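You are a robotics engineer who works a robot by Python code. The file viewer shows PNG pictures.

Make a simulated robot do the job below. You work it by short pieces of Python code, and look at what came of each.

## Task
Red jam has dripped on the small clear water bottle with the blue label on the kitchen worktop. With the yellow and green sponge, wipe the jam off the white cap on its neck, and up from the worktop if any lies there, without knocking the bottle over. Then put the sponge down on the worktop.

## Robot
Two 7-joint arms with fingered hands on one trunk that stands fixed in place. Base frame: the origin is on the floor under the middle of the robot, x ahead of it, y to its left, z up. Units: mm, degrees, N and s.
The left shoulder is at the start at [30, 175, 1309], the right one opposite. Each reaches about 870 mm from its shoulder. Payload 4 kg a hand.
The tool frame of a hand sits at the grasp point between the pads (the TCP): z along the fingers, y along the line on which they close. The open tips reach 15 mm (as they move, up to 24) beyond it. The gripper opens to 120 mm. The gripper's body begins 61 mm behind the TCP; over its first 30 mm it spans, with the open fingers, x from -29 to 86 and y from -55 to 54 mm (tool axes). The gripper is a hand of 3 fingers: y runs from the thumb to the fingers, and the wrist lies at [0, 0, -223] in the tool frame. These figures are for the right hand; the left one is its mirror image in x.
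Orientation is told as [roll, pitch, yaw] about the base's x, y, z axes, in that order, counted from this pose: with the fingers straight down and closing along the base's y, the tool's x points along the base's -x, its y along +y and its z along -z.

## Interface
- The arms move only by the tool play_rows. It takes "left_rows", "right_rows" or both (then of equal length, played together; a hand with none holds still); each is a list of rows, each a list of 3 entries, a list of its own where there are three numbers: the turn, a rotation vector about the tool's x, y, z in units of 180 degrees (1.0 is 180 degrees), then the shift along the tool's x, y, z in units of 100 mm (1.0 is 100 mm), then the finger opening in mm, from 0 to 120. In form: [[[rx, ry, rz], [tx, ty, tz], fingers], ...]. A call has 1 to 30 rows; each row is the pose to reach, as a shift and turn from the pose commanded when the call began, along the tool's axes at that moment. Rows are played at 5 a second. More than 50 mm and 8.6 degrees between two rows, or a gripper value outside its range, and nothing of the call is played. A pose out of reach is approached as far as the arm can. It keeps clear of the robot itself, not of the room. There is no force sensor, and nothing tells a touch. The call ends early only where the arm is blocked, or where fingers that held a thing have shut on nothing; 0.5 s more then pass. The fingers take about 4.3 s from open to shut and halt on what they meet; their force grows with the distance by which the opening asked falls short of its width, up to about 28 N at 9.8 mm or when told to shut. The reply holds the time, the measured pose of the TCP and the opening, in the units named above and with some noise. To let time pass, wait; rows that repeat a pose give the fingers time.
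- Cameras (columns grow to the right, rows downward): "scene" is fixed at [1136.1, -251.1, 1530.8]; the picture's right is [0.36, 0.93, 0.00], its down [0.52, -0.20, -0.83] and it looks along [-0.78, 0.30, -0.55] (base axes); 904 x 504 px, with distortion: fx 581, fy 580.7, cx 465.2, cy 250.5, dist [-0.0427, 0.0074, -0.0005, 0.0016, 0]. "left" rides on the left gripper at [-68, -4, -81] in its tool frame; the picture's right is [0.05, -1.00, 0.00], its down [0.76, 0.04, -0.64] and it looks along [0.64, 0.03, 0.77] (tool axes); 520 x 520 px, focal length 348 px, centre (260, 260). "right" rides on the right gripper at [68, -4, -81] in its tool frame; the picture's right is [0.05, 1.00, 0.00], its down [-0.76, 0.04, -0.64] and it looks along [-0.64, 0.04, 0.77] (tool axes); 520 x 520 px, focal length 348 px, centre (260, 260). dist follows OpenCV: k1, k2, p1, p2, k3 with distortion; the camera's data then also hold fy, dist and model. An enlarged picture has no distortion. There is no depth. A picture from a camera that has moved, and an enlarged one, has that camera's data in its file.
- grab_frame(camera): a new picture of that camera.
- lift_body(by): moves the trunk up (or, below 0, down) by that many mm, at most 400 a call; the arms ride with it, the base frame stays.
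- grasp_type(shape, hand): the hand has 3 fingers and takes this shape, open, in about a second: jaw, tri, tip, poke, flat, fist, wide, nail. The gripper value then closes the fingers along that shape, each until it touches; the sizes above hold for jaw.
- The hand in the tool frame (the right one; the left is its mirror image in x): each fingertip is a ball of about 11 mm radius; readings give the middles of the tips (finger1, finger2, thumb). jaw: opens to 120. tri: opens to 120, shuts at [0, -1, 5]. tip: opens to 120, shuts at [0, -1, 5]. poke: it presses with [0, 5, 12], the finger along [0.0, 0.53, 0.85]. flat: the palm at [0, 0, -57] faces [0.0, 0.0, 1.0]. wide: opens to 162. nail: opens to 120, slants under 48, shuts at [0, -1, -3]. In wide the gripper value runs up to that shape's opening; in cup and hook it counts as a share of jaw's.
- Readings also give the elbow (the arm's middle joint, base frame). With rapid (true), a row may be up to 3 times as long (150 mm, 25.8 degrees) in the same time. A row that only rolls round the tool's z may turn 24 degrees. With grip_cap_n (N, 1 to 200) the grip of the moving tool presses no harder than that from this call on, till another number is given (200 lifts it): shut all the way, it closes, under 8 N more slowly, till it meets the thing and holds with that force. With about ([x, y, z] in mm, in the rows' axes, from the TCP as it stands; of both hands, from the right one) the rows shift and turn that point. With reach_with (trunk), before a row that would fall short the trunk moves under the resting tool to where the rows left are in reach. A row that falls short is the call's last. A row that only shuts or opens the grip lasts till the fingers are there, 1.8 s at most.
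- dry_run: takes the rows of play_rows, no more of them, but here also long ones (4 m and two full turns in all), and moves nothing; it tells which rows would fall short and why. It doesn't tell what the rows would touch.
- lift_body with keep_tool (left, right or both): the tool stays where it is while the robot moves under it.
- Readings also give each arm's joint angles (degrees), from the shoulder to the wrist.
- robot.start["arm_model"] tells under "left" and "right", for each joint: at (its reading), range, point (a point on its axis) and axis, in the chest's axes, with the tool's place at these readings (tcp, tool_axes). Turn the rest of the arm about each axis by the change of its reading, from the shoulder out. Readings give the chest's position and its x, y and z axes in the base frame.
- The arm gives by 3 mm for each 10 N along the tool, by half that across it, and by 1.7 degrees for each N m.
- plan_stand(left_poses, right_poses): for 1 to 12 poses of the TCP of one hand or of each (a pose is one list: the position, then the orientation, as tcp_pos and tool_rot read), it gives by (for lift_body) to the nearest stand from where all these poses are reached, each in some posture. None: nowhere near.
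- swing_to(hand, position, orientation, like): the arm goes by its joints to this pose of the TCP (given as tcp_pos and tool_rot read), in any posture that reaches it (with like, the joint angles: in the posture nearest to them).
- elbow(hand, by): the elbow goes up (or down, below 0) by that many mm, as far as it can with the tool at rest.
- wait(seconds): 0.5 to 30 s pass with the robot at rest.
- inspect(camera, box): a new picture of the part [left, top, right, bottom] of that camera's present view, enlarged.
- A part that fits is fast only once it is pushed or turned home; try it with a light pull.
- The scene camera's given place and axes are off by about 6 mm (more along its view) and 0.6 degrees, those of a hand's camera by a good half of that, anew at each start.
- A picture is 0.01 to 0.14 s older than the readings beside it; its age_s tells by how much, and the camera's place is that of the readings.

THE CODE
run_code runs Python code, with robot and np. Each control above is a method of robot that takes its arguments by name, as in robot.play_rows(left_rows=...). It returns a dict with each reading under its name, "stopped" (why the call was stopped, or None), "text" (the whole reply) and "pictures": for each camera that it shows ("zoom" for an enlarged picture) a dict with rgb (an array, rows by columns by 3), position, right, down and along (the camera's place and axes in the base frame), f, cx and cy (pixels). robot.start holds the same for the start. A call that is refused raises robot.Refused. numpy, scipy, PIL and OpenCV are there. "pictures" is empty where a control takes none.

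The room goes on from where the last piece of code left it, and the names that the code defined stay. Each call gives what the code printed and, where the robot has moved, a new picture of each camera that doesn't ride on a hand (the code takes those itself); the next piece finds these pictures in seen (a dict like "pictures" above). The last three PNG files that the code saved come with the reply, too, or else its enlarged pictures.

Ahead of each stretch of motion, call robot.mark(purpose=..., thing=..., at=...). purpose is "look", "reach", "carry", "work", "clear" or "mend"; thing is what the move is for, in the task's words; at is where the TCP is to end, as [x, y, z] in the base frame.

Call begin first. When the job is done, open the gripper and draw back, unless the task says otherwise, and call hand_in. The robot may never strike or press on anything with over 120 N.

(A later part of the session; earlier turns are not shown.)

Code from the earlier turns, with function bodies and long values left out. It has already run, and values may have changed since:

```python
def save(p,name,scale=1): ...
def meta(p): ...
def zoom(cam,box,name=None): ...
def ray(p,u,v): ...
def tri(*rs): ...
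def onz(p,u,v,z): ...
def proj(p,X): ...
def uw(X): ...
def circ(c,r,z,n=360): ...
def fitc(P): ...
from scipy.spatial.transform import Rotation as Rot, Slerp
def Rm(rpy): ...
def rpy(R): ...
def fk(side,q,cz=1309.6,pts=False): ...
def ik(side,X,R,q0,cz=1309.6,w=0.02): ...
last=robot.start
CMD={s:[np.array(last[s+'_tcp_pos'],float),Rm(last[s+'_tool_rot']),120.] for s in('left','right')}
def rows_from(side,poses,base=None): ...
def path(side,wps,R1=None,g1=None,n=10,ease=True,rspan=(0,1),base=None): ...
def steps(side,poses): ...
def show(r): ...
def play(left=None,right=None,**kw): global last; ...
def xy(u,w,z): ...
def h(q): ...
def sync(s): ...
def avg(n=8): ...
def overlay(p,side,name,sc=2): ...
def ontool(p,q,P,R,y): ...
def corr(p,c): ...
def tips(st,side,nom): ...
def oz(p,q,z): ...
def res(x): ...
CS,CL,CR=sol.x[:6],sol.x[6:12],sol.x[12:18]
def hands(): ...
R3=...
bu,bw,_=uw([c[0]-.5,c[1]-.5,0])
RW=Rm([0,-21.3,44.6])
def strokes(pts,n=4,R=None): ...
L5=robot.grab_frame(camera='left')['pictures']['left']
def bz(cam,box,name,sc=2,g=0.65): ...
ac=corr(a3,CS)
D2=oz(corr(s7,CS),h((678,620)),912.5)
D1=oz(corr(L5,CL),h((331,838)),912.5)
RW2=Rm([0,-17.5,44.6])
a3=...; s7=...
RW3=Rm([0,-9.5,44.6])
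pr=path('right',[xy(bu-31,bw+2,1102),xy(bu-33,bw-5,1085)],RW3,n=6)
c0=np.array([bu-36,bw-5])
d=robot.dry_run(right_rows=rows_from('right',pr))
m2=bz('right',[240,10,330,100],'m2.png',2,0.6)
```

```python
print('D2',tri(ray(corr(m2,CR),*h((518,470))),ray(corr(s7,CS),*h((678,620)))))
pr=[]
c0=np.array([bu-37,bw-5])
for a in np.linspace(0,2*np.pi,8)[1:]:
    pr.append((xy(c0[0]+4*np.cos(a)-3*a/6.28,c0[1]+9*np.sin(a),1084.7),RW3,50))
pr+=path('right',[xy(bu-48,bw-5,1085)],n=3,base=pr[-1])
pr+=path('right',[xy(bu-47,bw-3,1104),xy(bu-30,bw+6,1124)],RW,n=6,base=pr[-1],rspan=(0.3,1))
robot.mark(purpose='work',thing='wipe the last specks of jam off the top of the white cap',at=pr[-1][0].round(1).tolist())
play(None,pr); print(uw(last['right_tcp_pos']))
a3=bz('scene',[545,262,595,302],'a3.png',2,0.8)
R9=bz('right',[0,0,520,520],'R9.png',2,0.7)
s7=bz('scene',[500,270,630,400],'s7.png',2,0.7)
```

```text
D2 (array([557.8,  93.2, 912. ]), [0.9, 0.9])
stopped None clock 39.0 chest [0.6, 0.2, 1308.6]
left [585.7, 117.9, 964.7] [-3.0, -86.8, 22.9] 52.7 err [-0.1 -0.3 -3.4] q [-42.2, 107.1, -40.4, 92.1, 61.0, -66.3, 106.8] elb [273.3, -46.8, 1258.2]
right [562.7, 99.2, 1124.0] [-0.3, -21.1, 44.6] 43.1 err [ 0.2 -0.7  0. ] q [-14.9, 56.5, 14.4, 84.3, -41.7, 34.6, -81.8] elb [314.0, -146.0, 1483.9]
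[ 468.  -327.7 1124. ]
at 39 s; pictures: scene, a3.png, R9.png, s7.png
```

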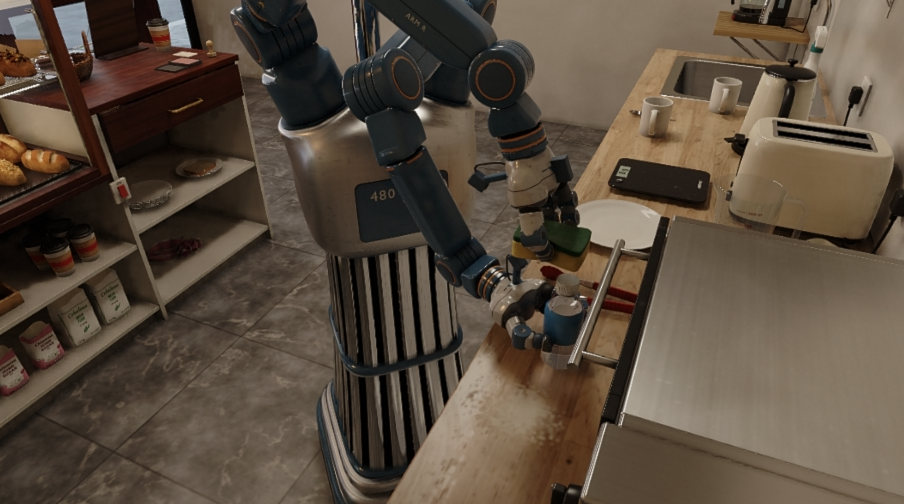

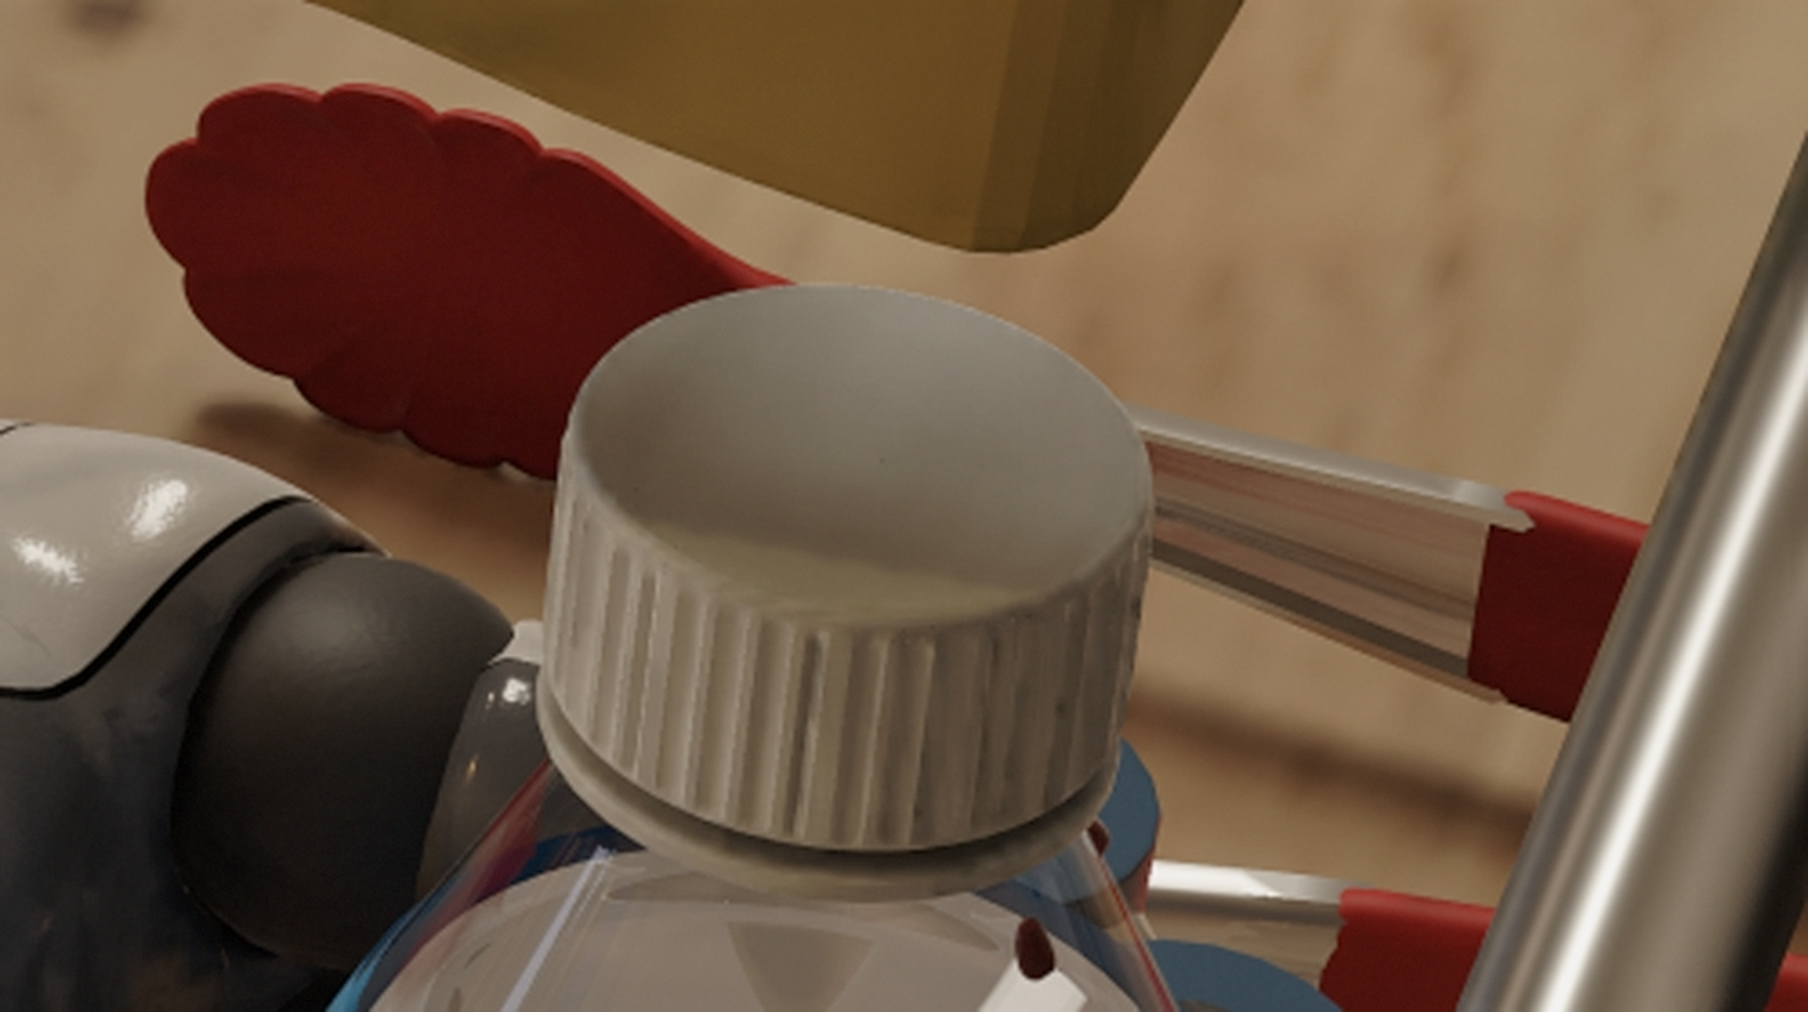

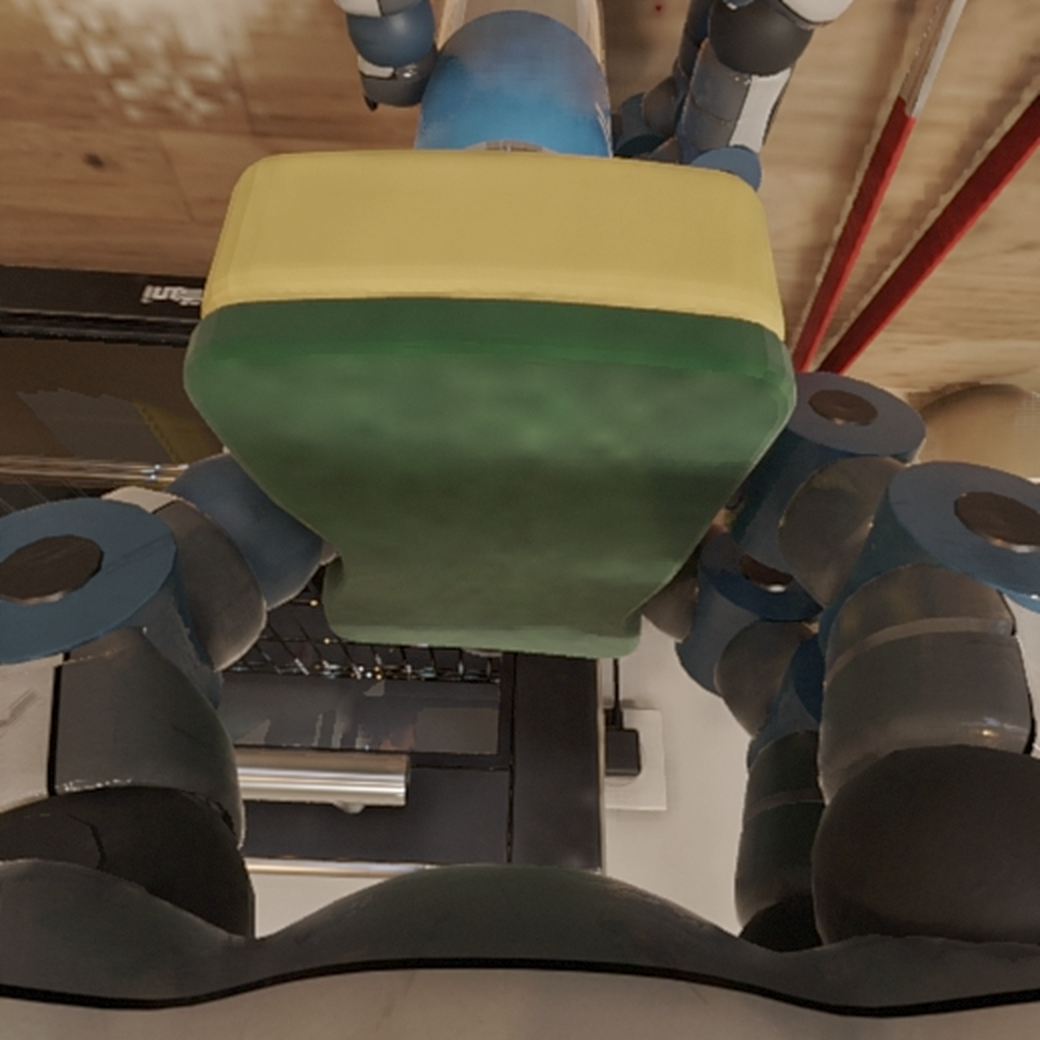

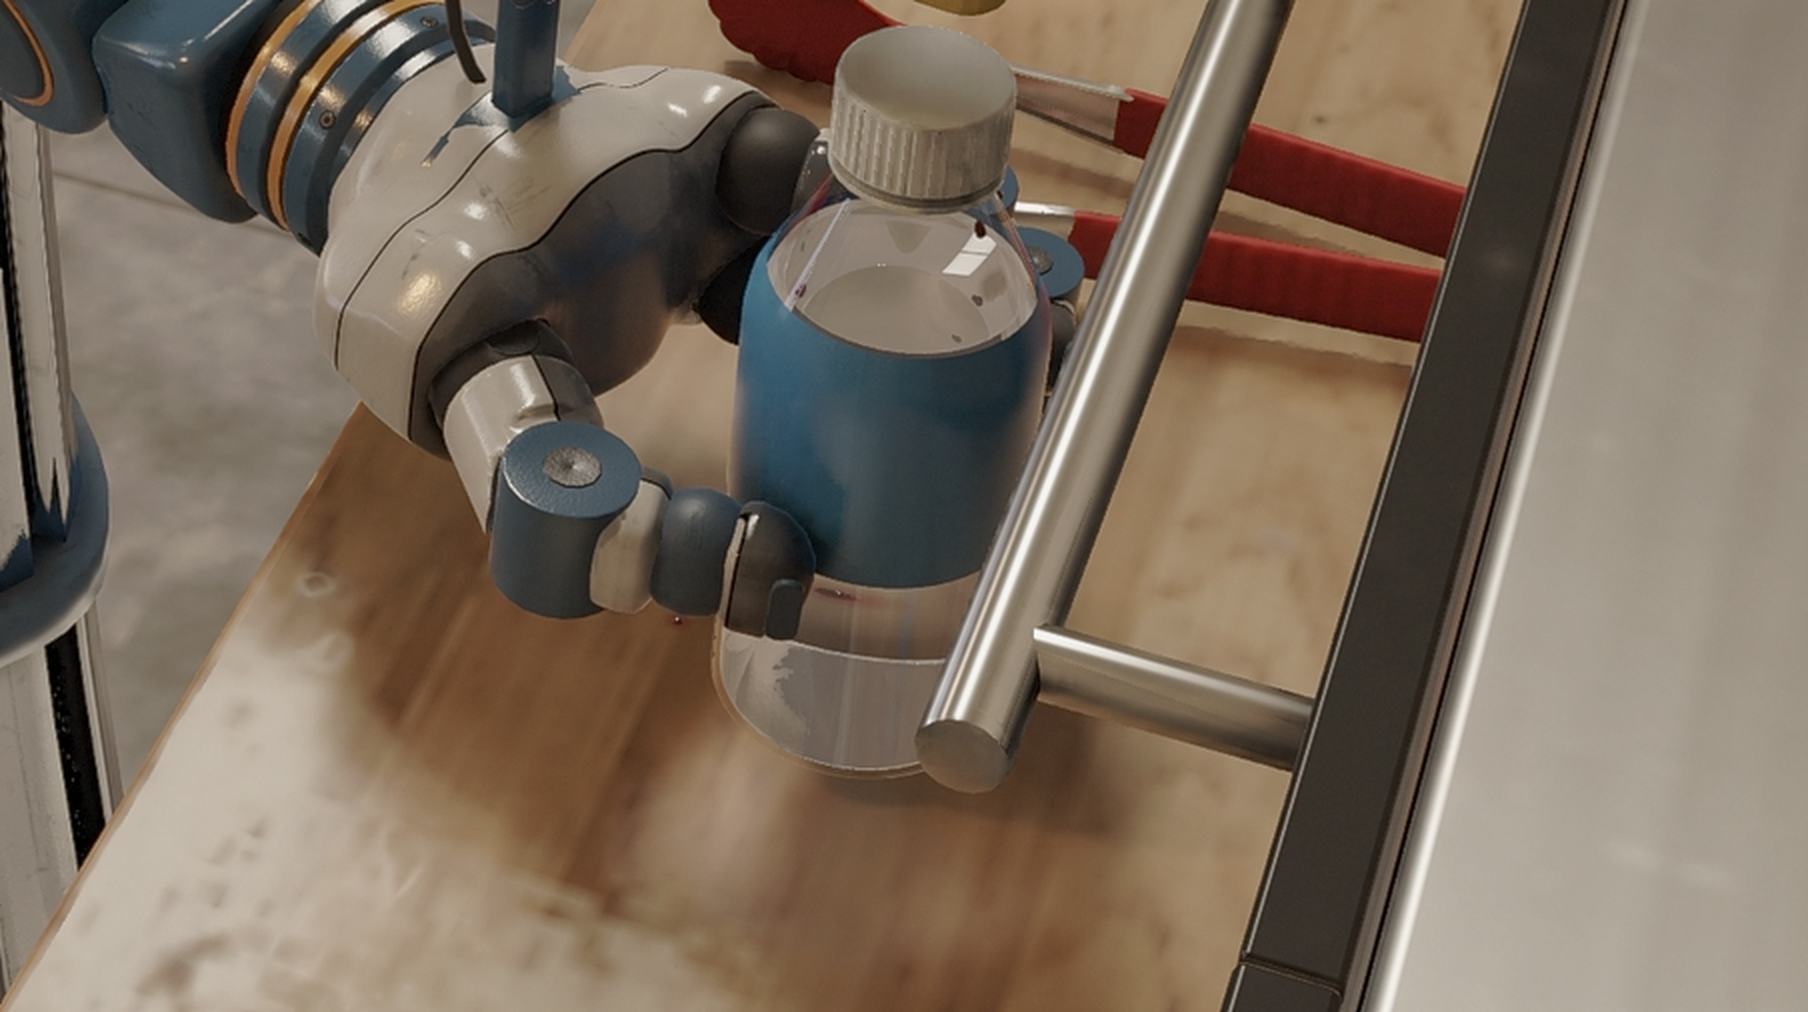

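```python
sync('left');sync('right')
PL0=CMD['left'][0].copy(); RL0=CMD['left'][1].copy(); B0=xy(bu,bw,0)
def Rz(a): return Rot.from_euler('z',a,degrees=True).as_matrix()
def leftpose(du,dw,dz,a,g=46.5):
    return (B0+xy(du,dw,dz)+Rz(a)@(PL0-B0),Rz(a)@RL0,g)
def sm(t): return 3*t*t-2*t**3
pl=[leftpose(0,0,0,0),leftpose(0,0,3,0)]
for t,dz in zip(np.linspace(0,1,8)[1:],[7,9,9,9,8,6,3]): pl.append(leftpose(-62*sm(t),-35*sm(t),dz,-20*sm(t)))
pl.append(leftpose(-62,-35,0,-20))
CT=B0+xy(-62,-35,0)
def capside(yaw,r,tang,z,pitch=-21.3):
    R=Rz(yaw); return (CT+R@np.array([r,tang,0])+[0,0,z],Rm([0,pitch,yaw]),50)
tg=capside(50,75,0,1063)
pr=path('right',[xy(492,-348,1119),tg[0]+[-1,-1,32],tg[0]],tg[1],n=14)
pl+=[pl[-1]]*(len(pr)-len(pl))
for a,b in zip(pl,pr): print(uw(a[0]),uw(b[0]))
test=pr+[capside(y,61,0,1063) for y in range(50,-40,-8)]
d=robot.dry_run(left_rows=rows_from('left',pl+[pl[-1]]*(len(test)-len(pl))),right_rows=rows_from('right',test)); print(d['text'])
if 'every row' in d['text']:
    robot.mark(purpose='carry',thing='water bottle forward, and sponge to the back of the white cap',at=tg[0].round(1).tolist())
    play(pl,pr); print(uw(last['right_tcp_pos']),uw(last['left_tcp_pos']))
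    R9=bz('right',[0,0,520,520],'R9.png',2,0.7)
    L9=bz('left',[0,0,520,520],'L9.png',2,0.7)
    s7=bz('scene',[470,240,630,400],'s7.png',2,0.7)
```

```text
[ 497.5 -330.8  964.7] [ 470.6 -330.  1123.9]
[ 497.5 -330.8  967.7] [ 474.5 -333.3 1123.7]
[ 494.1 -332.7  971.7] [ 479.4 -337.4 1123.2]
[ 485.4 -337.7  973.7] [ 485.  -342.2 1122. ]
[ 473.4 -344.5  973.7] [ 491.  -347.2 1119.6]
[ 460.4 -351.9  973.7] [ 497.1 -352.1 1115.2]
[ 448.5 -358.7  972.7] [ 502.7 -356.4 1109. ]
[ 439.8 -363.7  970.7] [ 507.2 -359.8 1101.5]
[ 436.4 -365.6  967.7] [ 510.1 -361.9 1093.4]
[ 436.4 -365.6  964.7] [ 511.5 -362.7 1085.4]
[ 436.4 -365.6  964.7] [ 511.8 -362.7 1078. ]
[ 436.4 -365.6  964.7] [ 511.7 -362.3 1071.5]
[ 436.4 -365.6  964.7] [ 511.4 -361.9 1066.4]
[ 436.4 -365.6  964.7] [ 511.1 -361.6 1063. ]
every row is in reach
left fingertips at the last pose, as now bent (base frame): [[570.0, 86.0, 981.0], [570.0, 86.0, 951.0], [568.0, 12.0, 966.0]]
right fingertips at the last pose, as now bent (base frame): [[628.0, 45.0, 1053.0], [650.0, 27.0, 1063.0], [596.0, -19.0, 1059.0]]
stopped None clock 43.0 chest [0.2, -0.1, 1310.3]
left [565.5, 49.5, 965.5] [-1.6, -86.5, 1.7] 50.7 err [-1.6 -0.5  0.8] q [-43.1, 106.2, -37.4, 98.8, 41.1, -78.7, 114.4] elb [272.5, -49.4, 1262.5]
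right [616.9, 103.8, 1063.3] [0.1, -21.3, 49.7] 43.1 err [-0.2 -1.9  0.3] q [-10.0, 71.4, 18.8, 65.0, -40.9, 38.9, -96.8] elb [350.2, -135.7, 1403.6]
[ 509.6 -362.8 1063.3] [ 434.9 -364.9  965.5]
at 43 s; pictures: scene, R9.png, L9.png, s7.png
```

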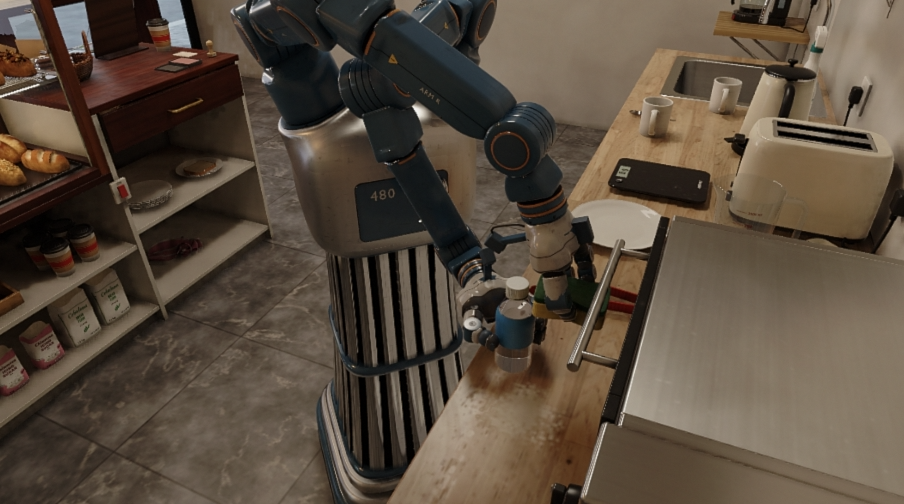

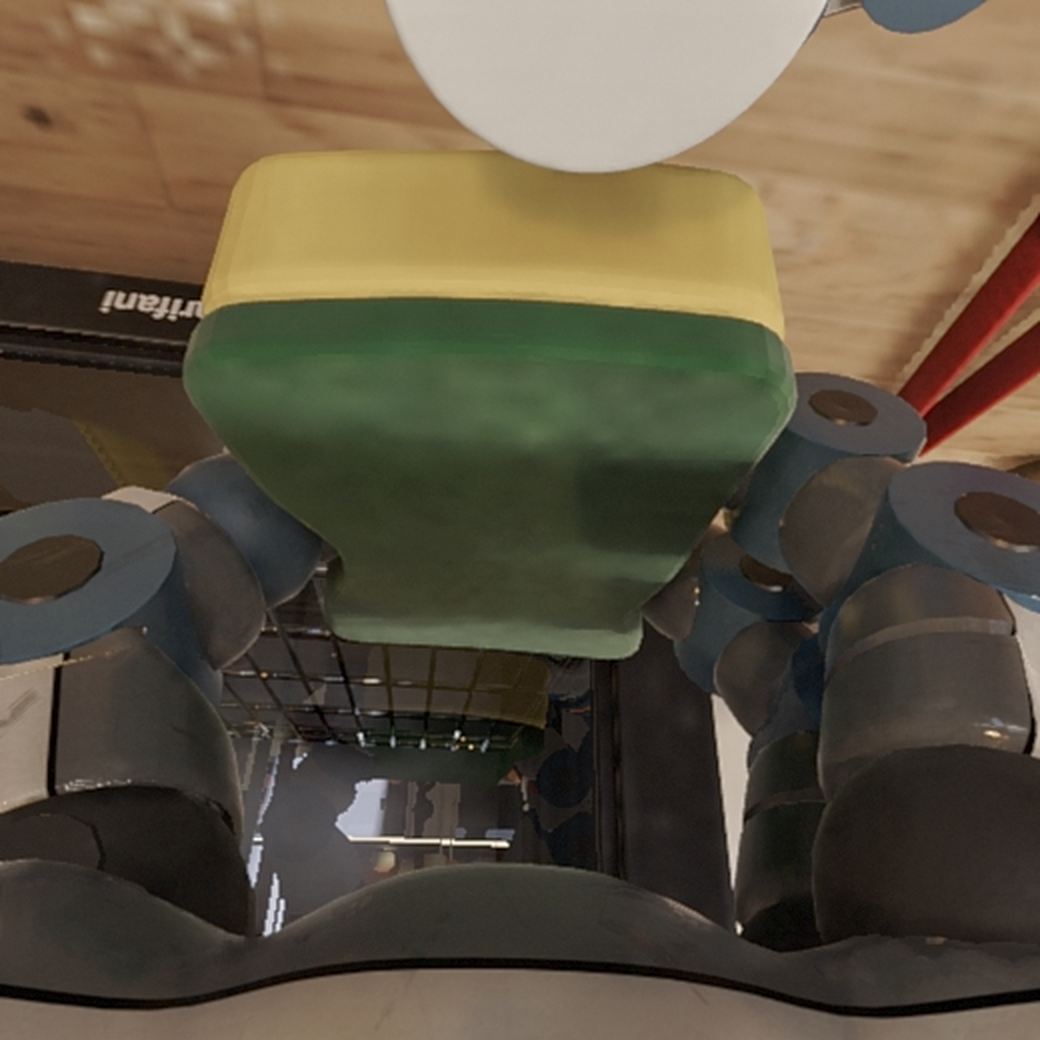

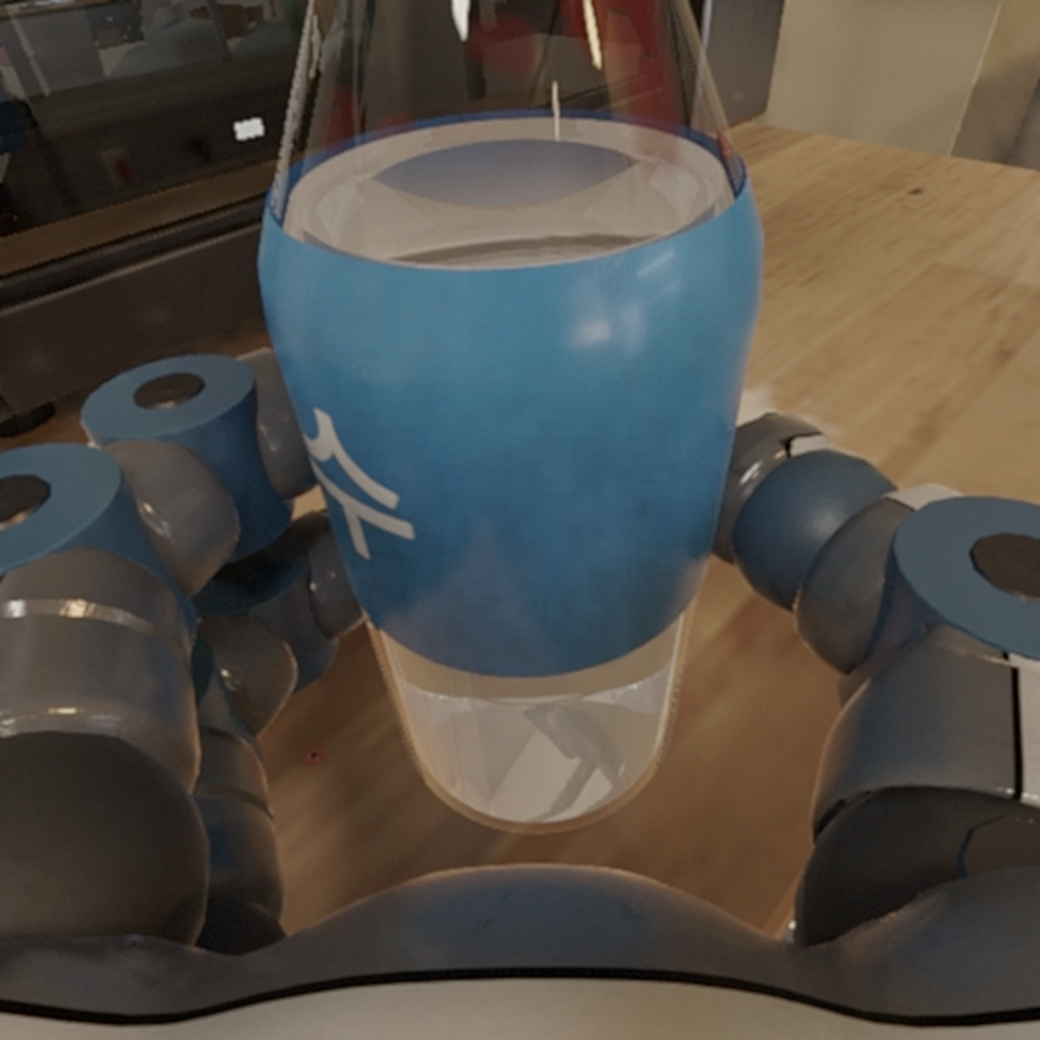

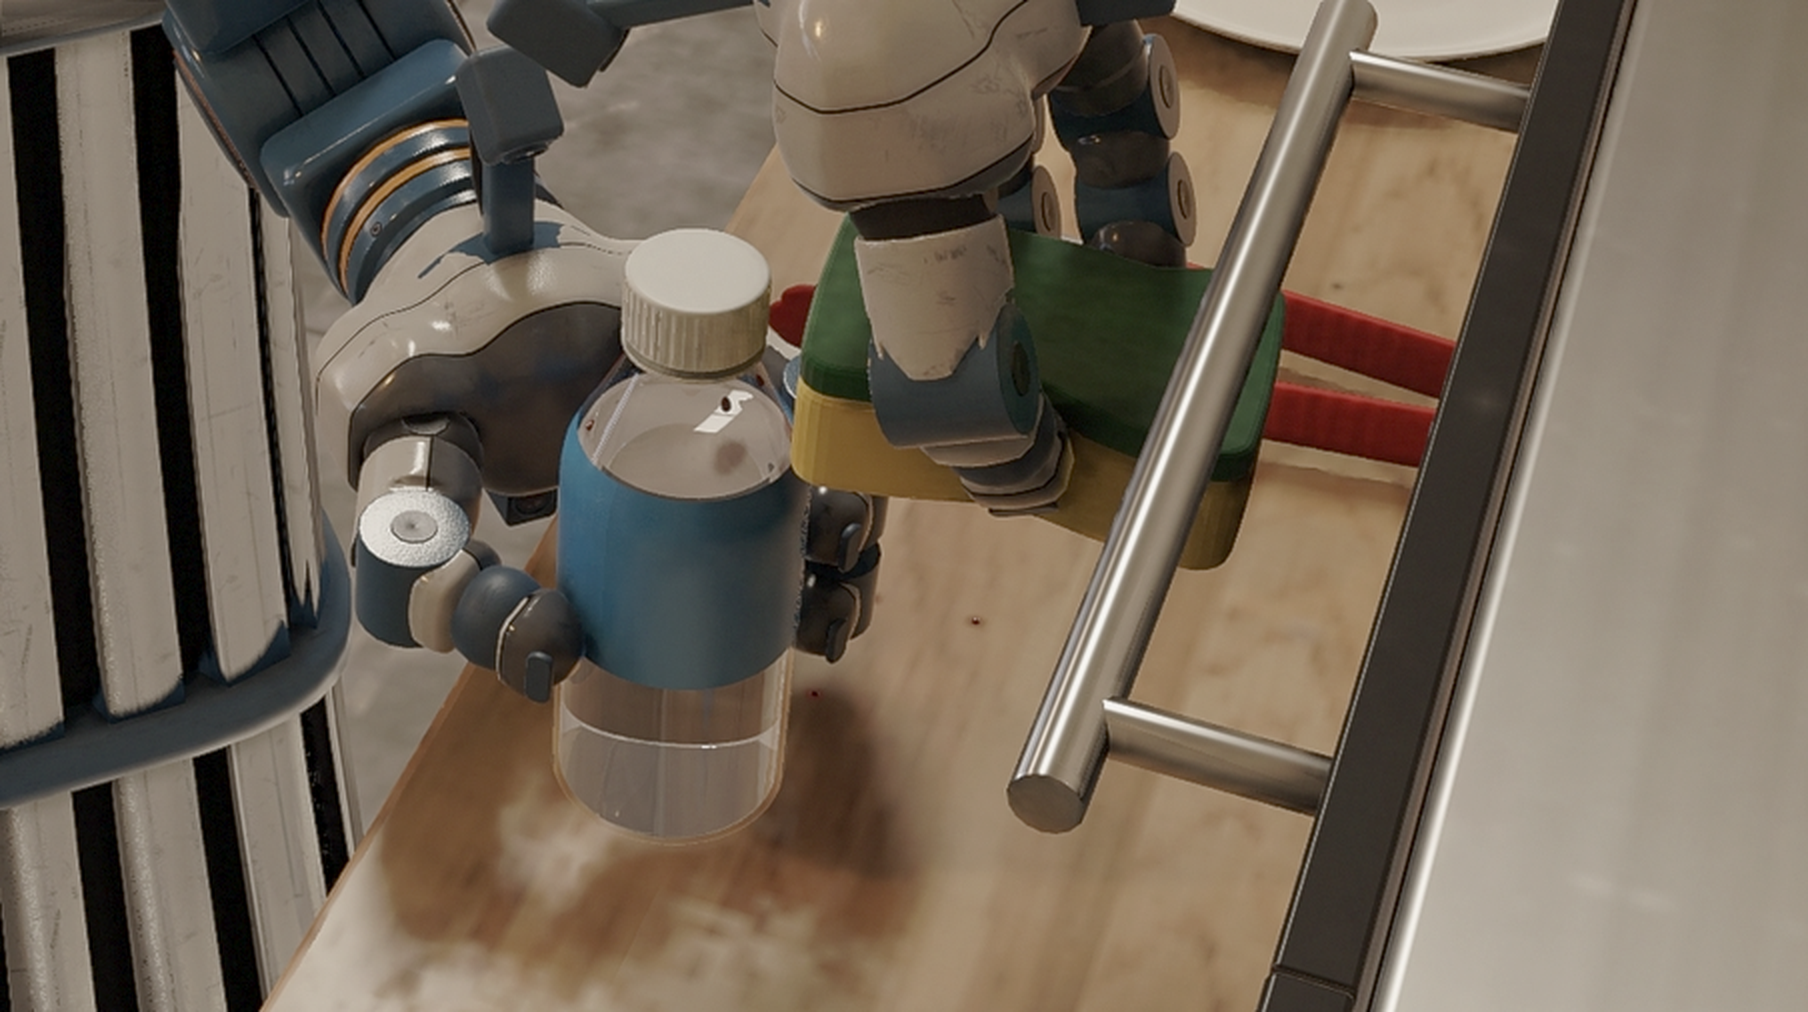

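```python
rc=corr(R9,CR)
for Z in (1058,1060,1062):
    print(Z,fitc([oz(rc,h(q),Z) for q in [(388,5),(412,65),(460,127),(520,162),(590,174),(660,162),(730,124),(790,65),(824,10)]]))
print(CT)
a4=bz('scene',[490,265,545,315],'a4.png',2,0.9)
PR=np.array(last['right_tcp_pos']); yaw=last['right_tool_rot'][2]
print('near bottom edge',[Rz(-yaw)@(oz(rc,h(q),PR[2]-22)-PR) for q in [(290,154),(450,150),(710,168)]])
print('near green/yellow',[Rz(-yaw)@(oz(rc,h(q),PR[2]+1.5)-PR) for q in [(250,303),(480,298),(740,315)]])
rc3=corr(R3,CR); P3=np.array([699.2,-94.6,934.8])
print('on table: bottom',[Rz(-44.5)@(oz(rc3,h(q),912.6)-P3) for q in [(290,157),(480,145),(710,163)]],[ (Z,Rz(-44.5)@(oz(rc3,h((480,291)),Z)-P3)) for Z in (934,936,938)])
```

```text
1058 (array([568.8,  49.1,  15.6]), np.float64(0.2))
1060 (array([568.4,  48.4,  15.1]), np.float64(0.2))
1062 (array([568.1,  47.6,  14.5]), np.float64(0.2))
[568.9  48.3   0. ]
near bottom edge [array([-45.7, -28.9, -22. ]), array([-47.5, -11.2, -22. ]), array([-47.4,  17.7, -22. ])]
near green/yellow [array([-46.5, -28.3,   1.5]), array([-48.9,  -6.7,   1.5]), array([-48.7,  17.6,   1.5])]
on table: bottom [array([-44.9, -29.2, -22.2]), array([-47.8,  -7.5, -22.2]), array([-47.6,  18.6, -22.2])] [(934, array([-46.3,  -6.5,  -0.8])), (936, array([-48.2,  -6.5,   1.2])), (938, array([-50. ,  -6.4,   3.2]))]
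at 43 s; pictures: a4.png
```

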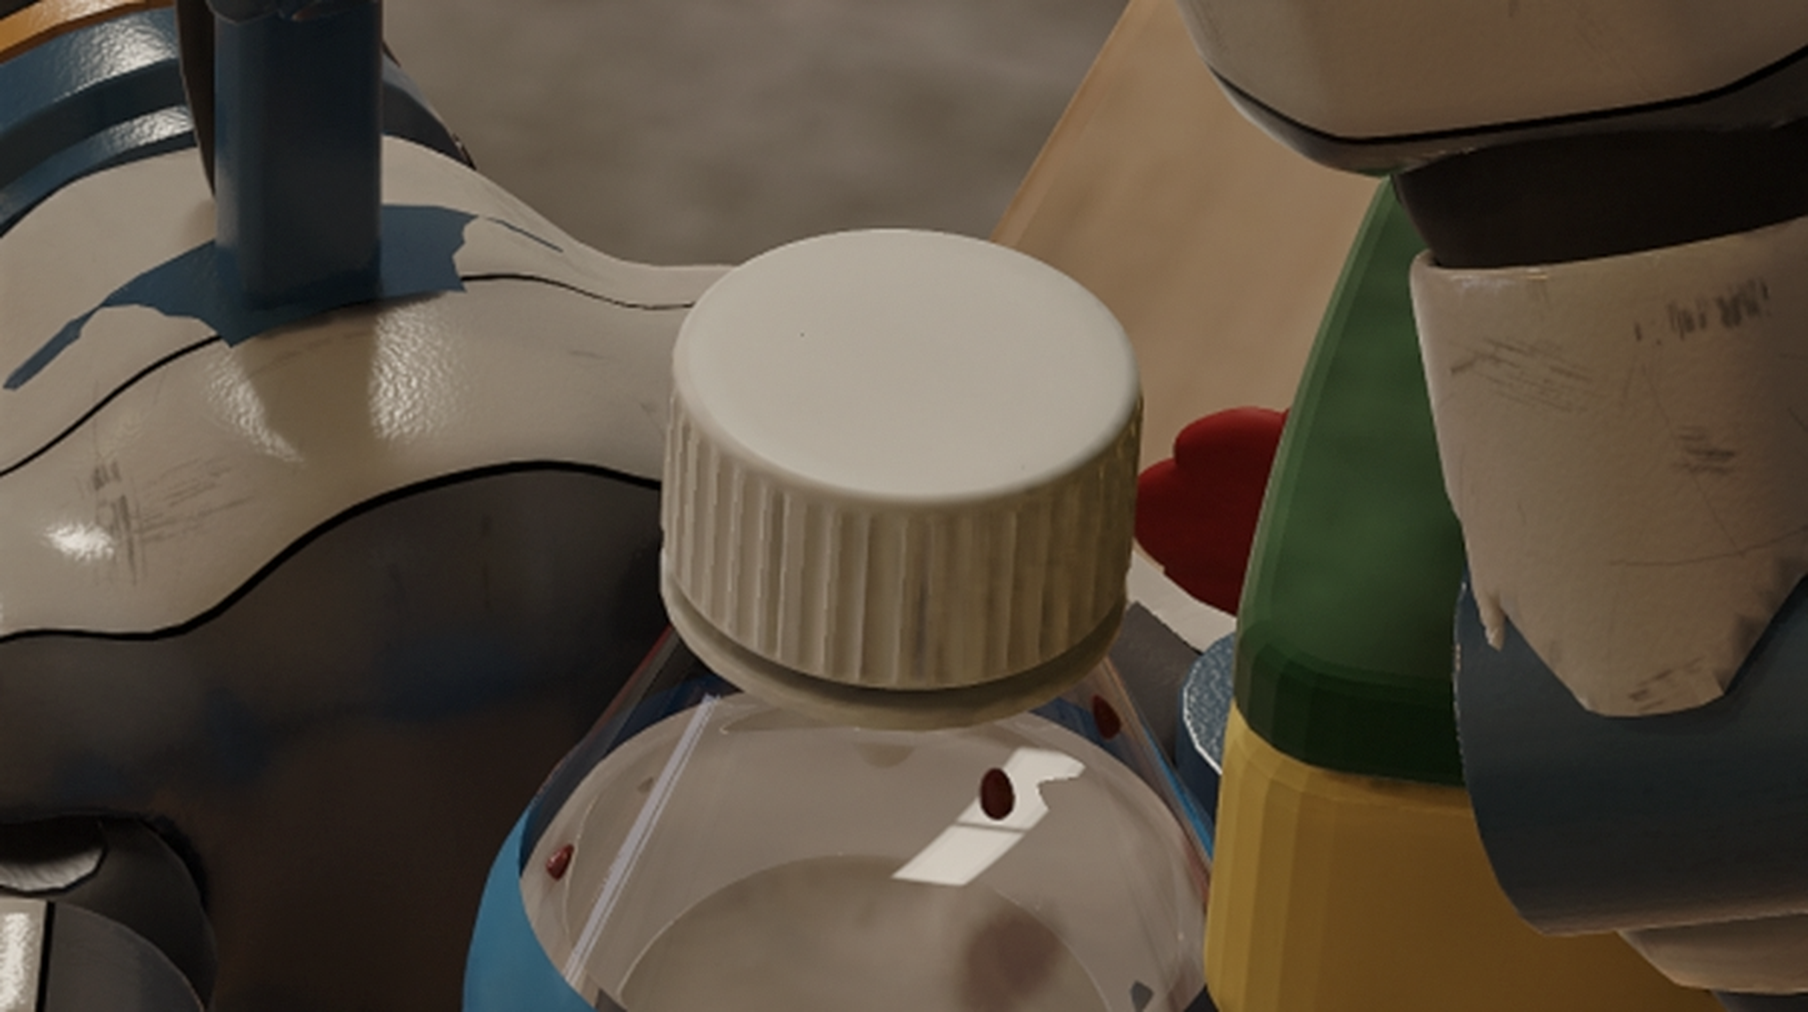

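```python
sync('right'); CT=np.array([568.6,48.7,0])
pr=[capside(51,69,3,1063),capside(52,63.5,5,1063),capside(52,61.3,6,1063)]
N=16
for i in range(1,N+1):
    pr.append(capside(52-87*i/N,61.2,6-8*np.sin(np.pi*i/2.667),1063))
print(steps('right',pr))
d=robot.dry_run(right_rows=rows_from('right',pr)); print(d['text'])
if 'every row' in d['text']:
    robot.mark(purpose='work',thing='wipe the jam smear off the back side of the white cap',at=pr[-1][0].round(1).tolist())
    play(None,pr); print(Rz(35)@(np.array(last['right_tcp_pos'])-CT))
    R9=bz('right',[0,0,520,520],'R9.png',2,0.7)
    L9=bz('left',[0,0,520,520],'L9.png',2,0.7)
    s7=bz('scene',[450,240,610,400],'s7.png',2,0.7)
```

```text
(np.float64(14.5), np.float64(5.4))
every row is in reach
right fingertips at the last pose, as now bent (base frame): [[632.0, 55.0, 1053.0], [655.0, 38.0, 1063.0], [603.0, -10.0, 1059.0]]
stopped None clock 47.2 chest [0.1, -0.2, 1310.3]
left [565.3, 49.5, 965.5] [-1.3, -86.7, 1.3] 50.5 err [-1.8 -0.5  0.8] q [-43.2, 106.2, -37.4, 98.8, 41.1, -78.6, 114.4] elb [271.9, -51.0, 1266.4]
right [620.4, 20.4, 1062.8] [0.3, -21.4, -34.8] 43.1 err [-1.8  1.9 -0.2] q [-31.4, 72.1, -17.8, 65.1, -28.5, 44.3, -11.5] elb [315.6, -47.6, 1428.8]
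[  58.7    6.5 1062.8]
at 47 s; pictures: scene, R9.png, L9.png, s7.png
```

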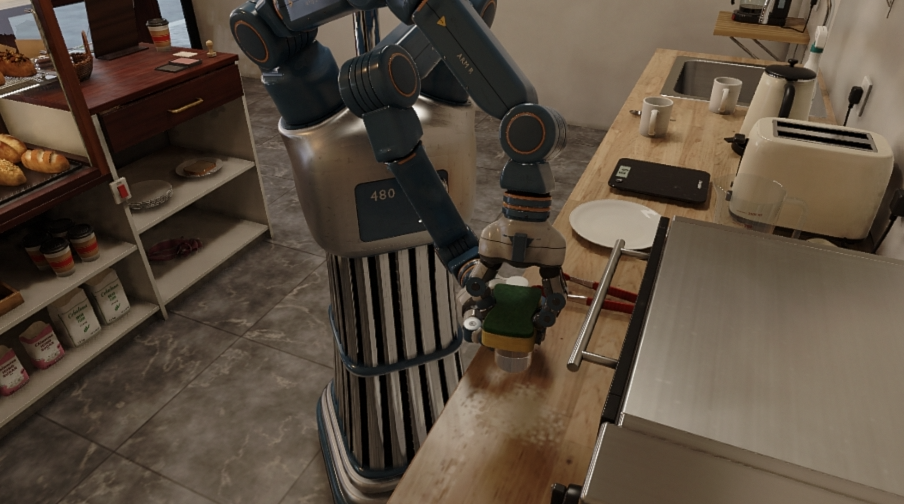

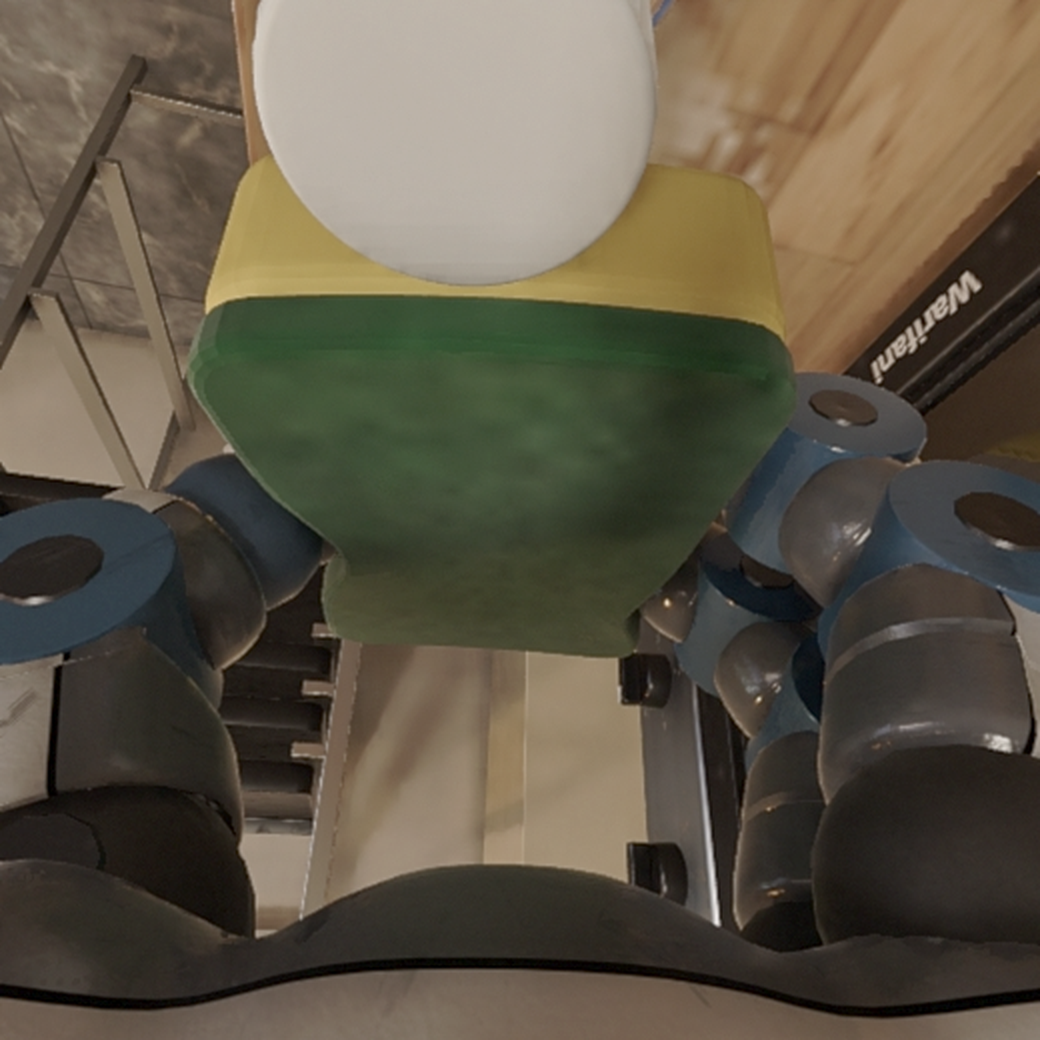

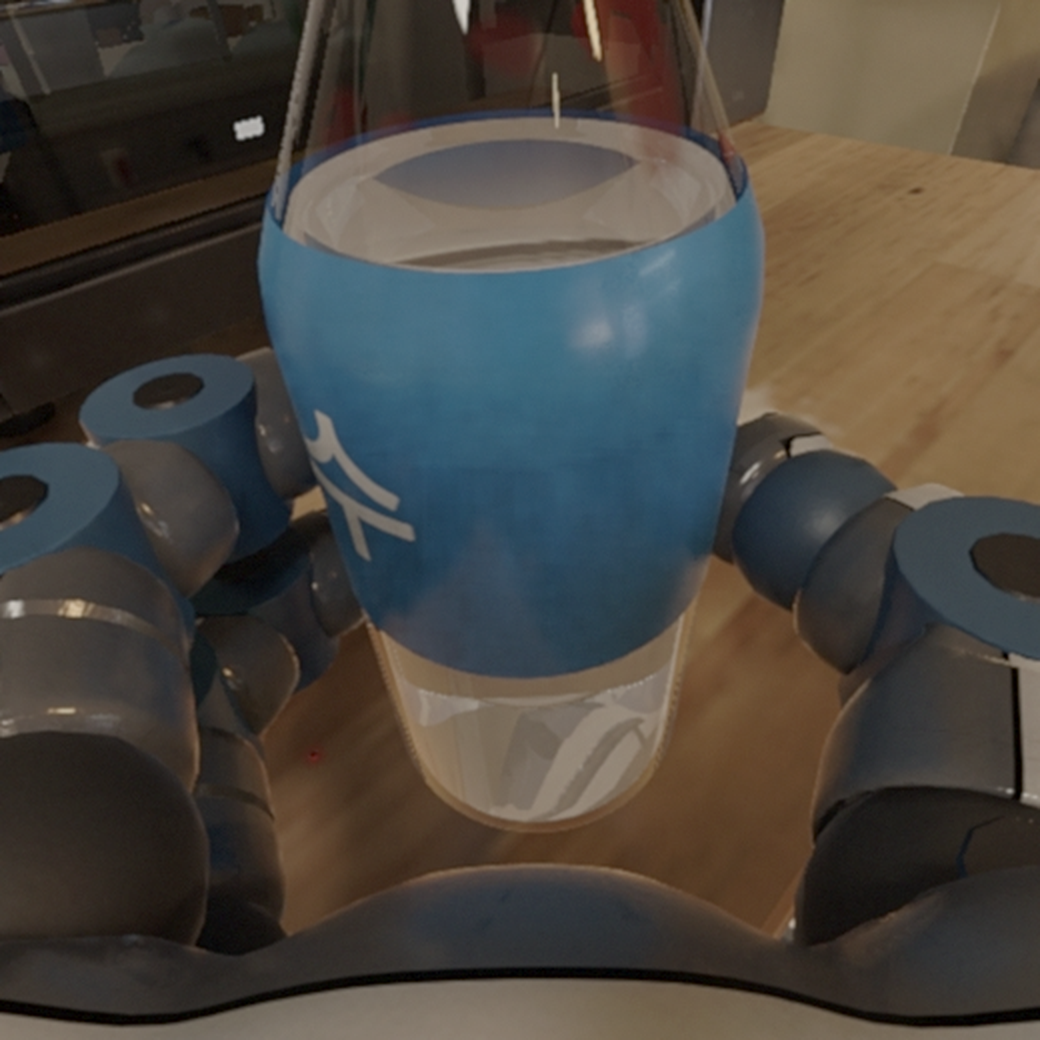

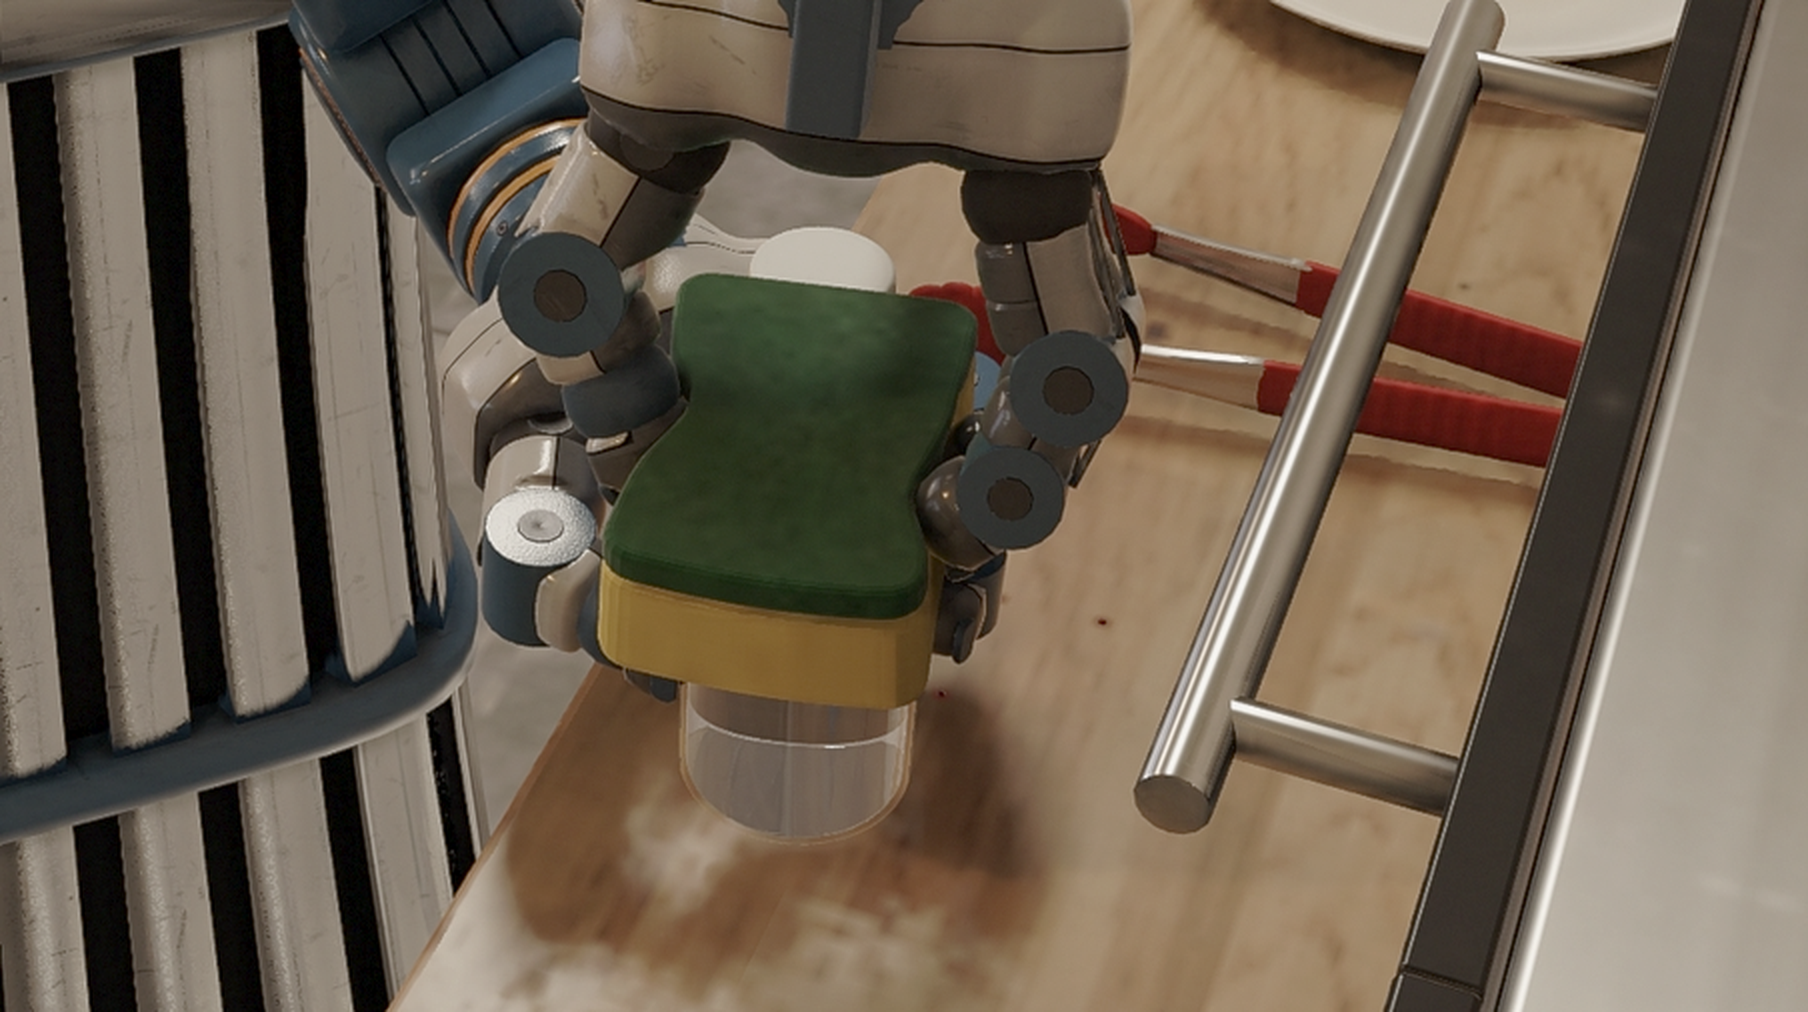

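```python
rc=corr(R9,CR); PR=np.array(last['right_tcp_pos']); yaw=last['right_tool_rot'][2]
for Z in (1058,1059,1060):
    c,e=fitc([oz(rc,h(q),Z) for q in [(258,20),(255,80),(275,165),(330,237),(400,274),(480,286),(560,265),(625,205),(655,120)]]); print(Z,c,e,Rz(-yaw)@(np.r_[c[:2],Z]-PR))
print('near green/yellow',[Rz(-yaw)@(oz(rc,h(q),PR[2]+1.5)-PR) for q in [(250,298),(480,296),(740,315)]])
a5=bz('right',[160,80,320,200],'a5.png',2,0.8)
```

```text
1058 [566.6  47.7  16.1] 0.3 [-59.8  -8.3  -4.8]
1059 [566.1  48.2  15.8] 0.3 [-60.5  -8.2  -3.8]
1060 [565.6  48.6  15.5] 0.3 [-61.1  -8.1  -2.8]
near green/yellow [array([-46.7, -27.5,   1.5]), array([-48.6,  -5.9,   1.5]), array([-48.2,  18.7,   1.5])]
at 47 s; pictures: a5.png
```

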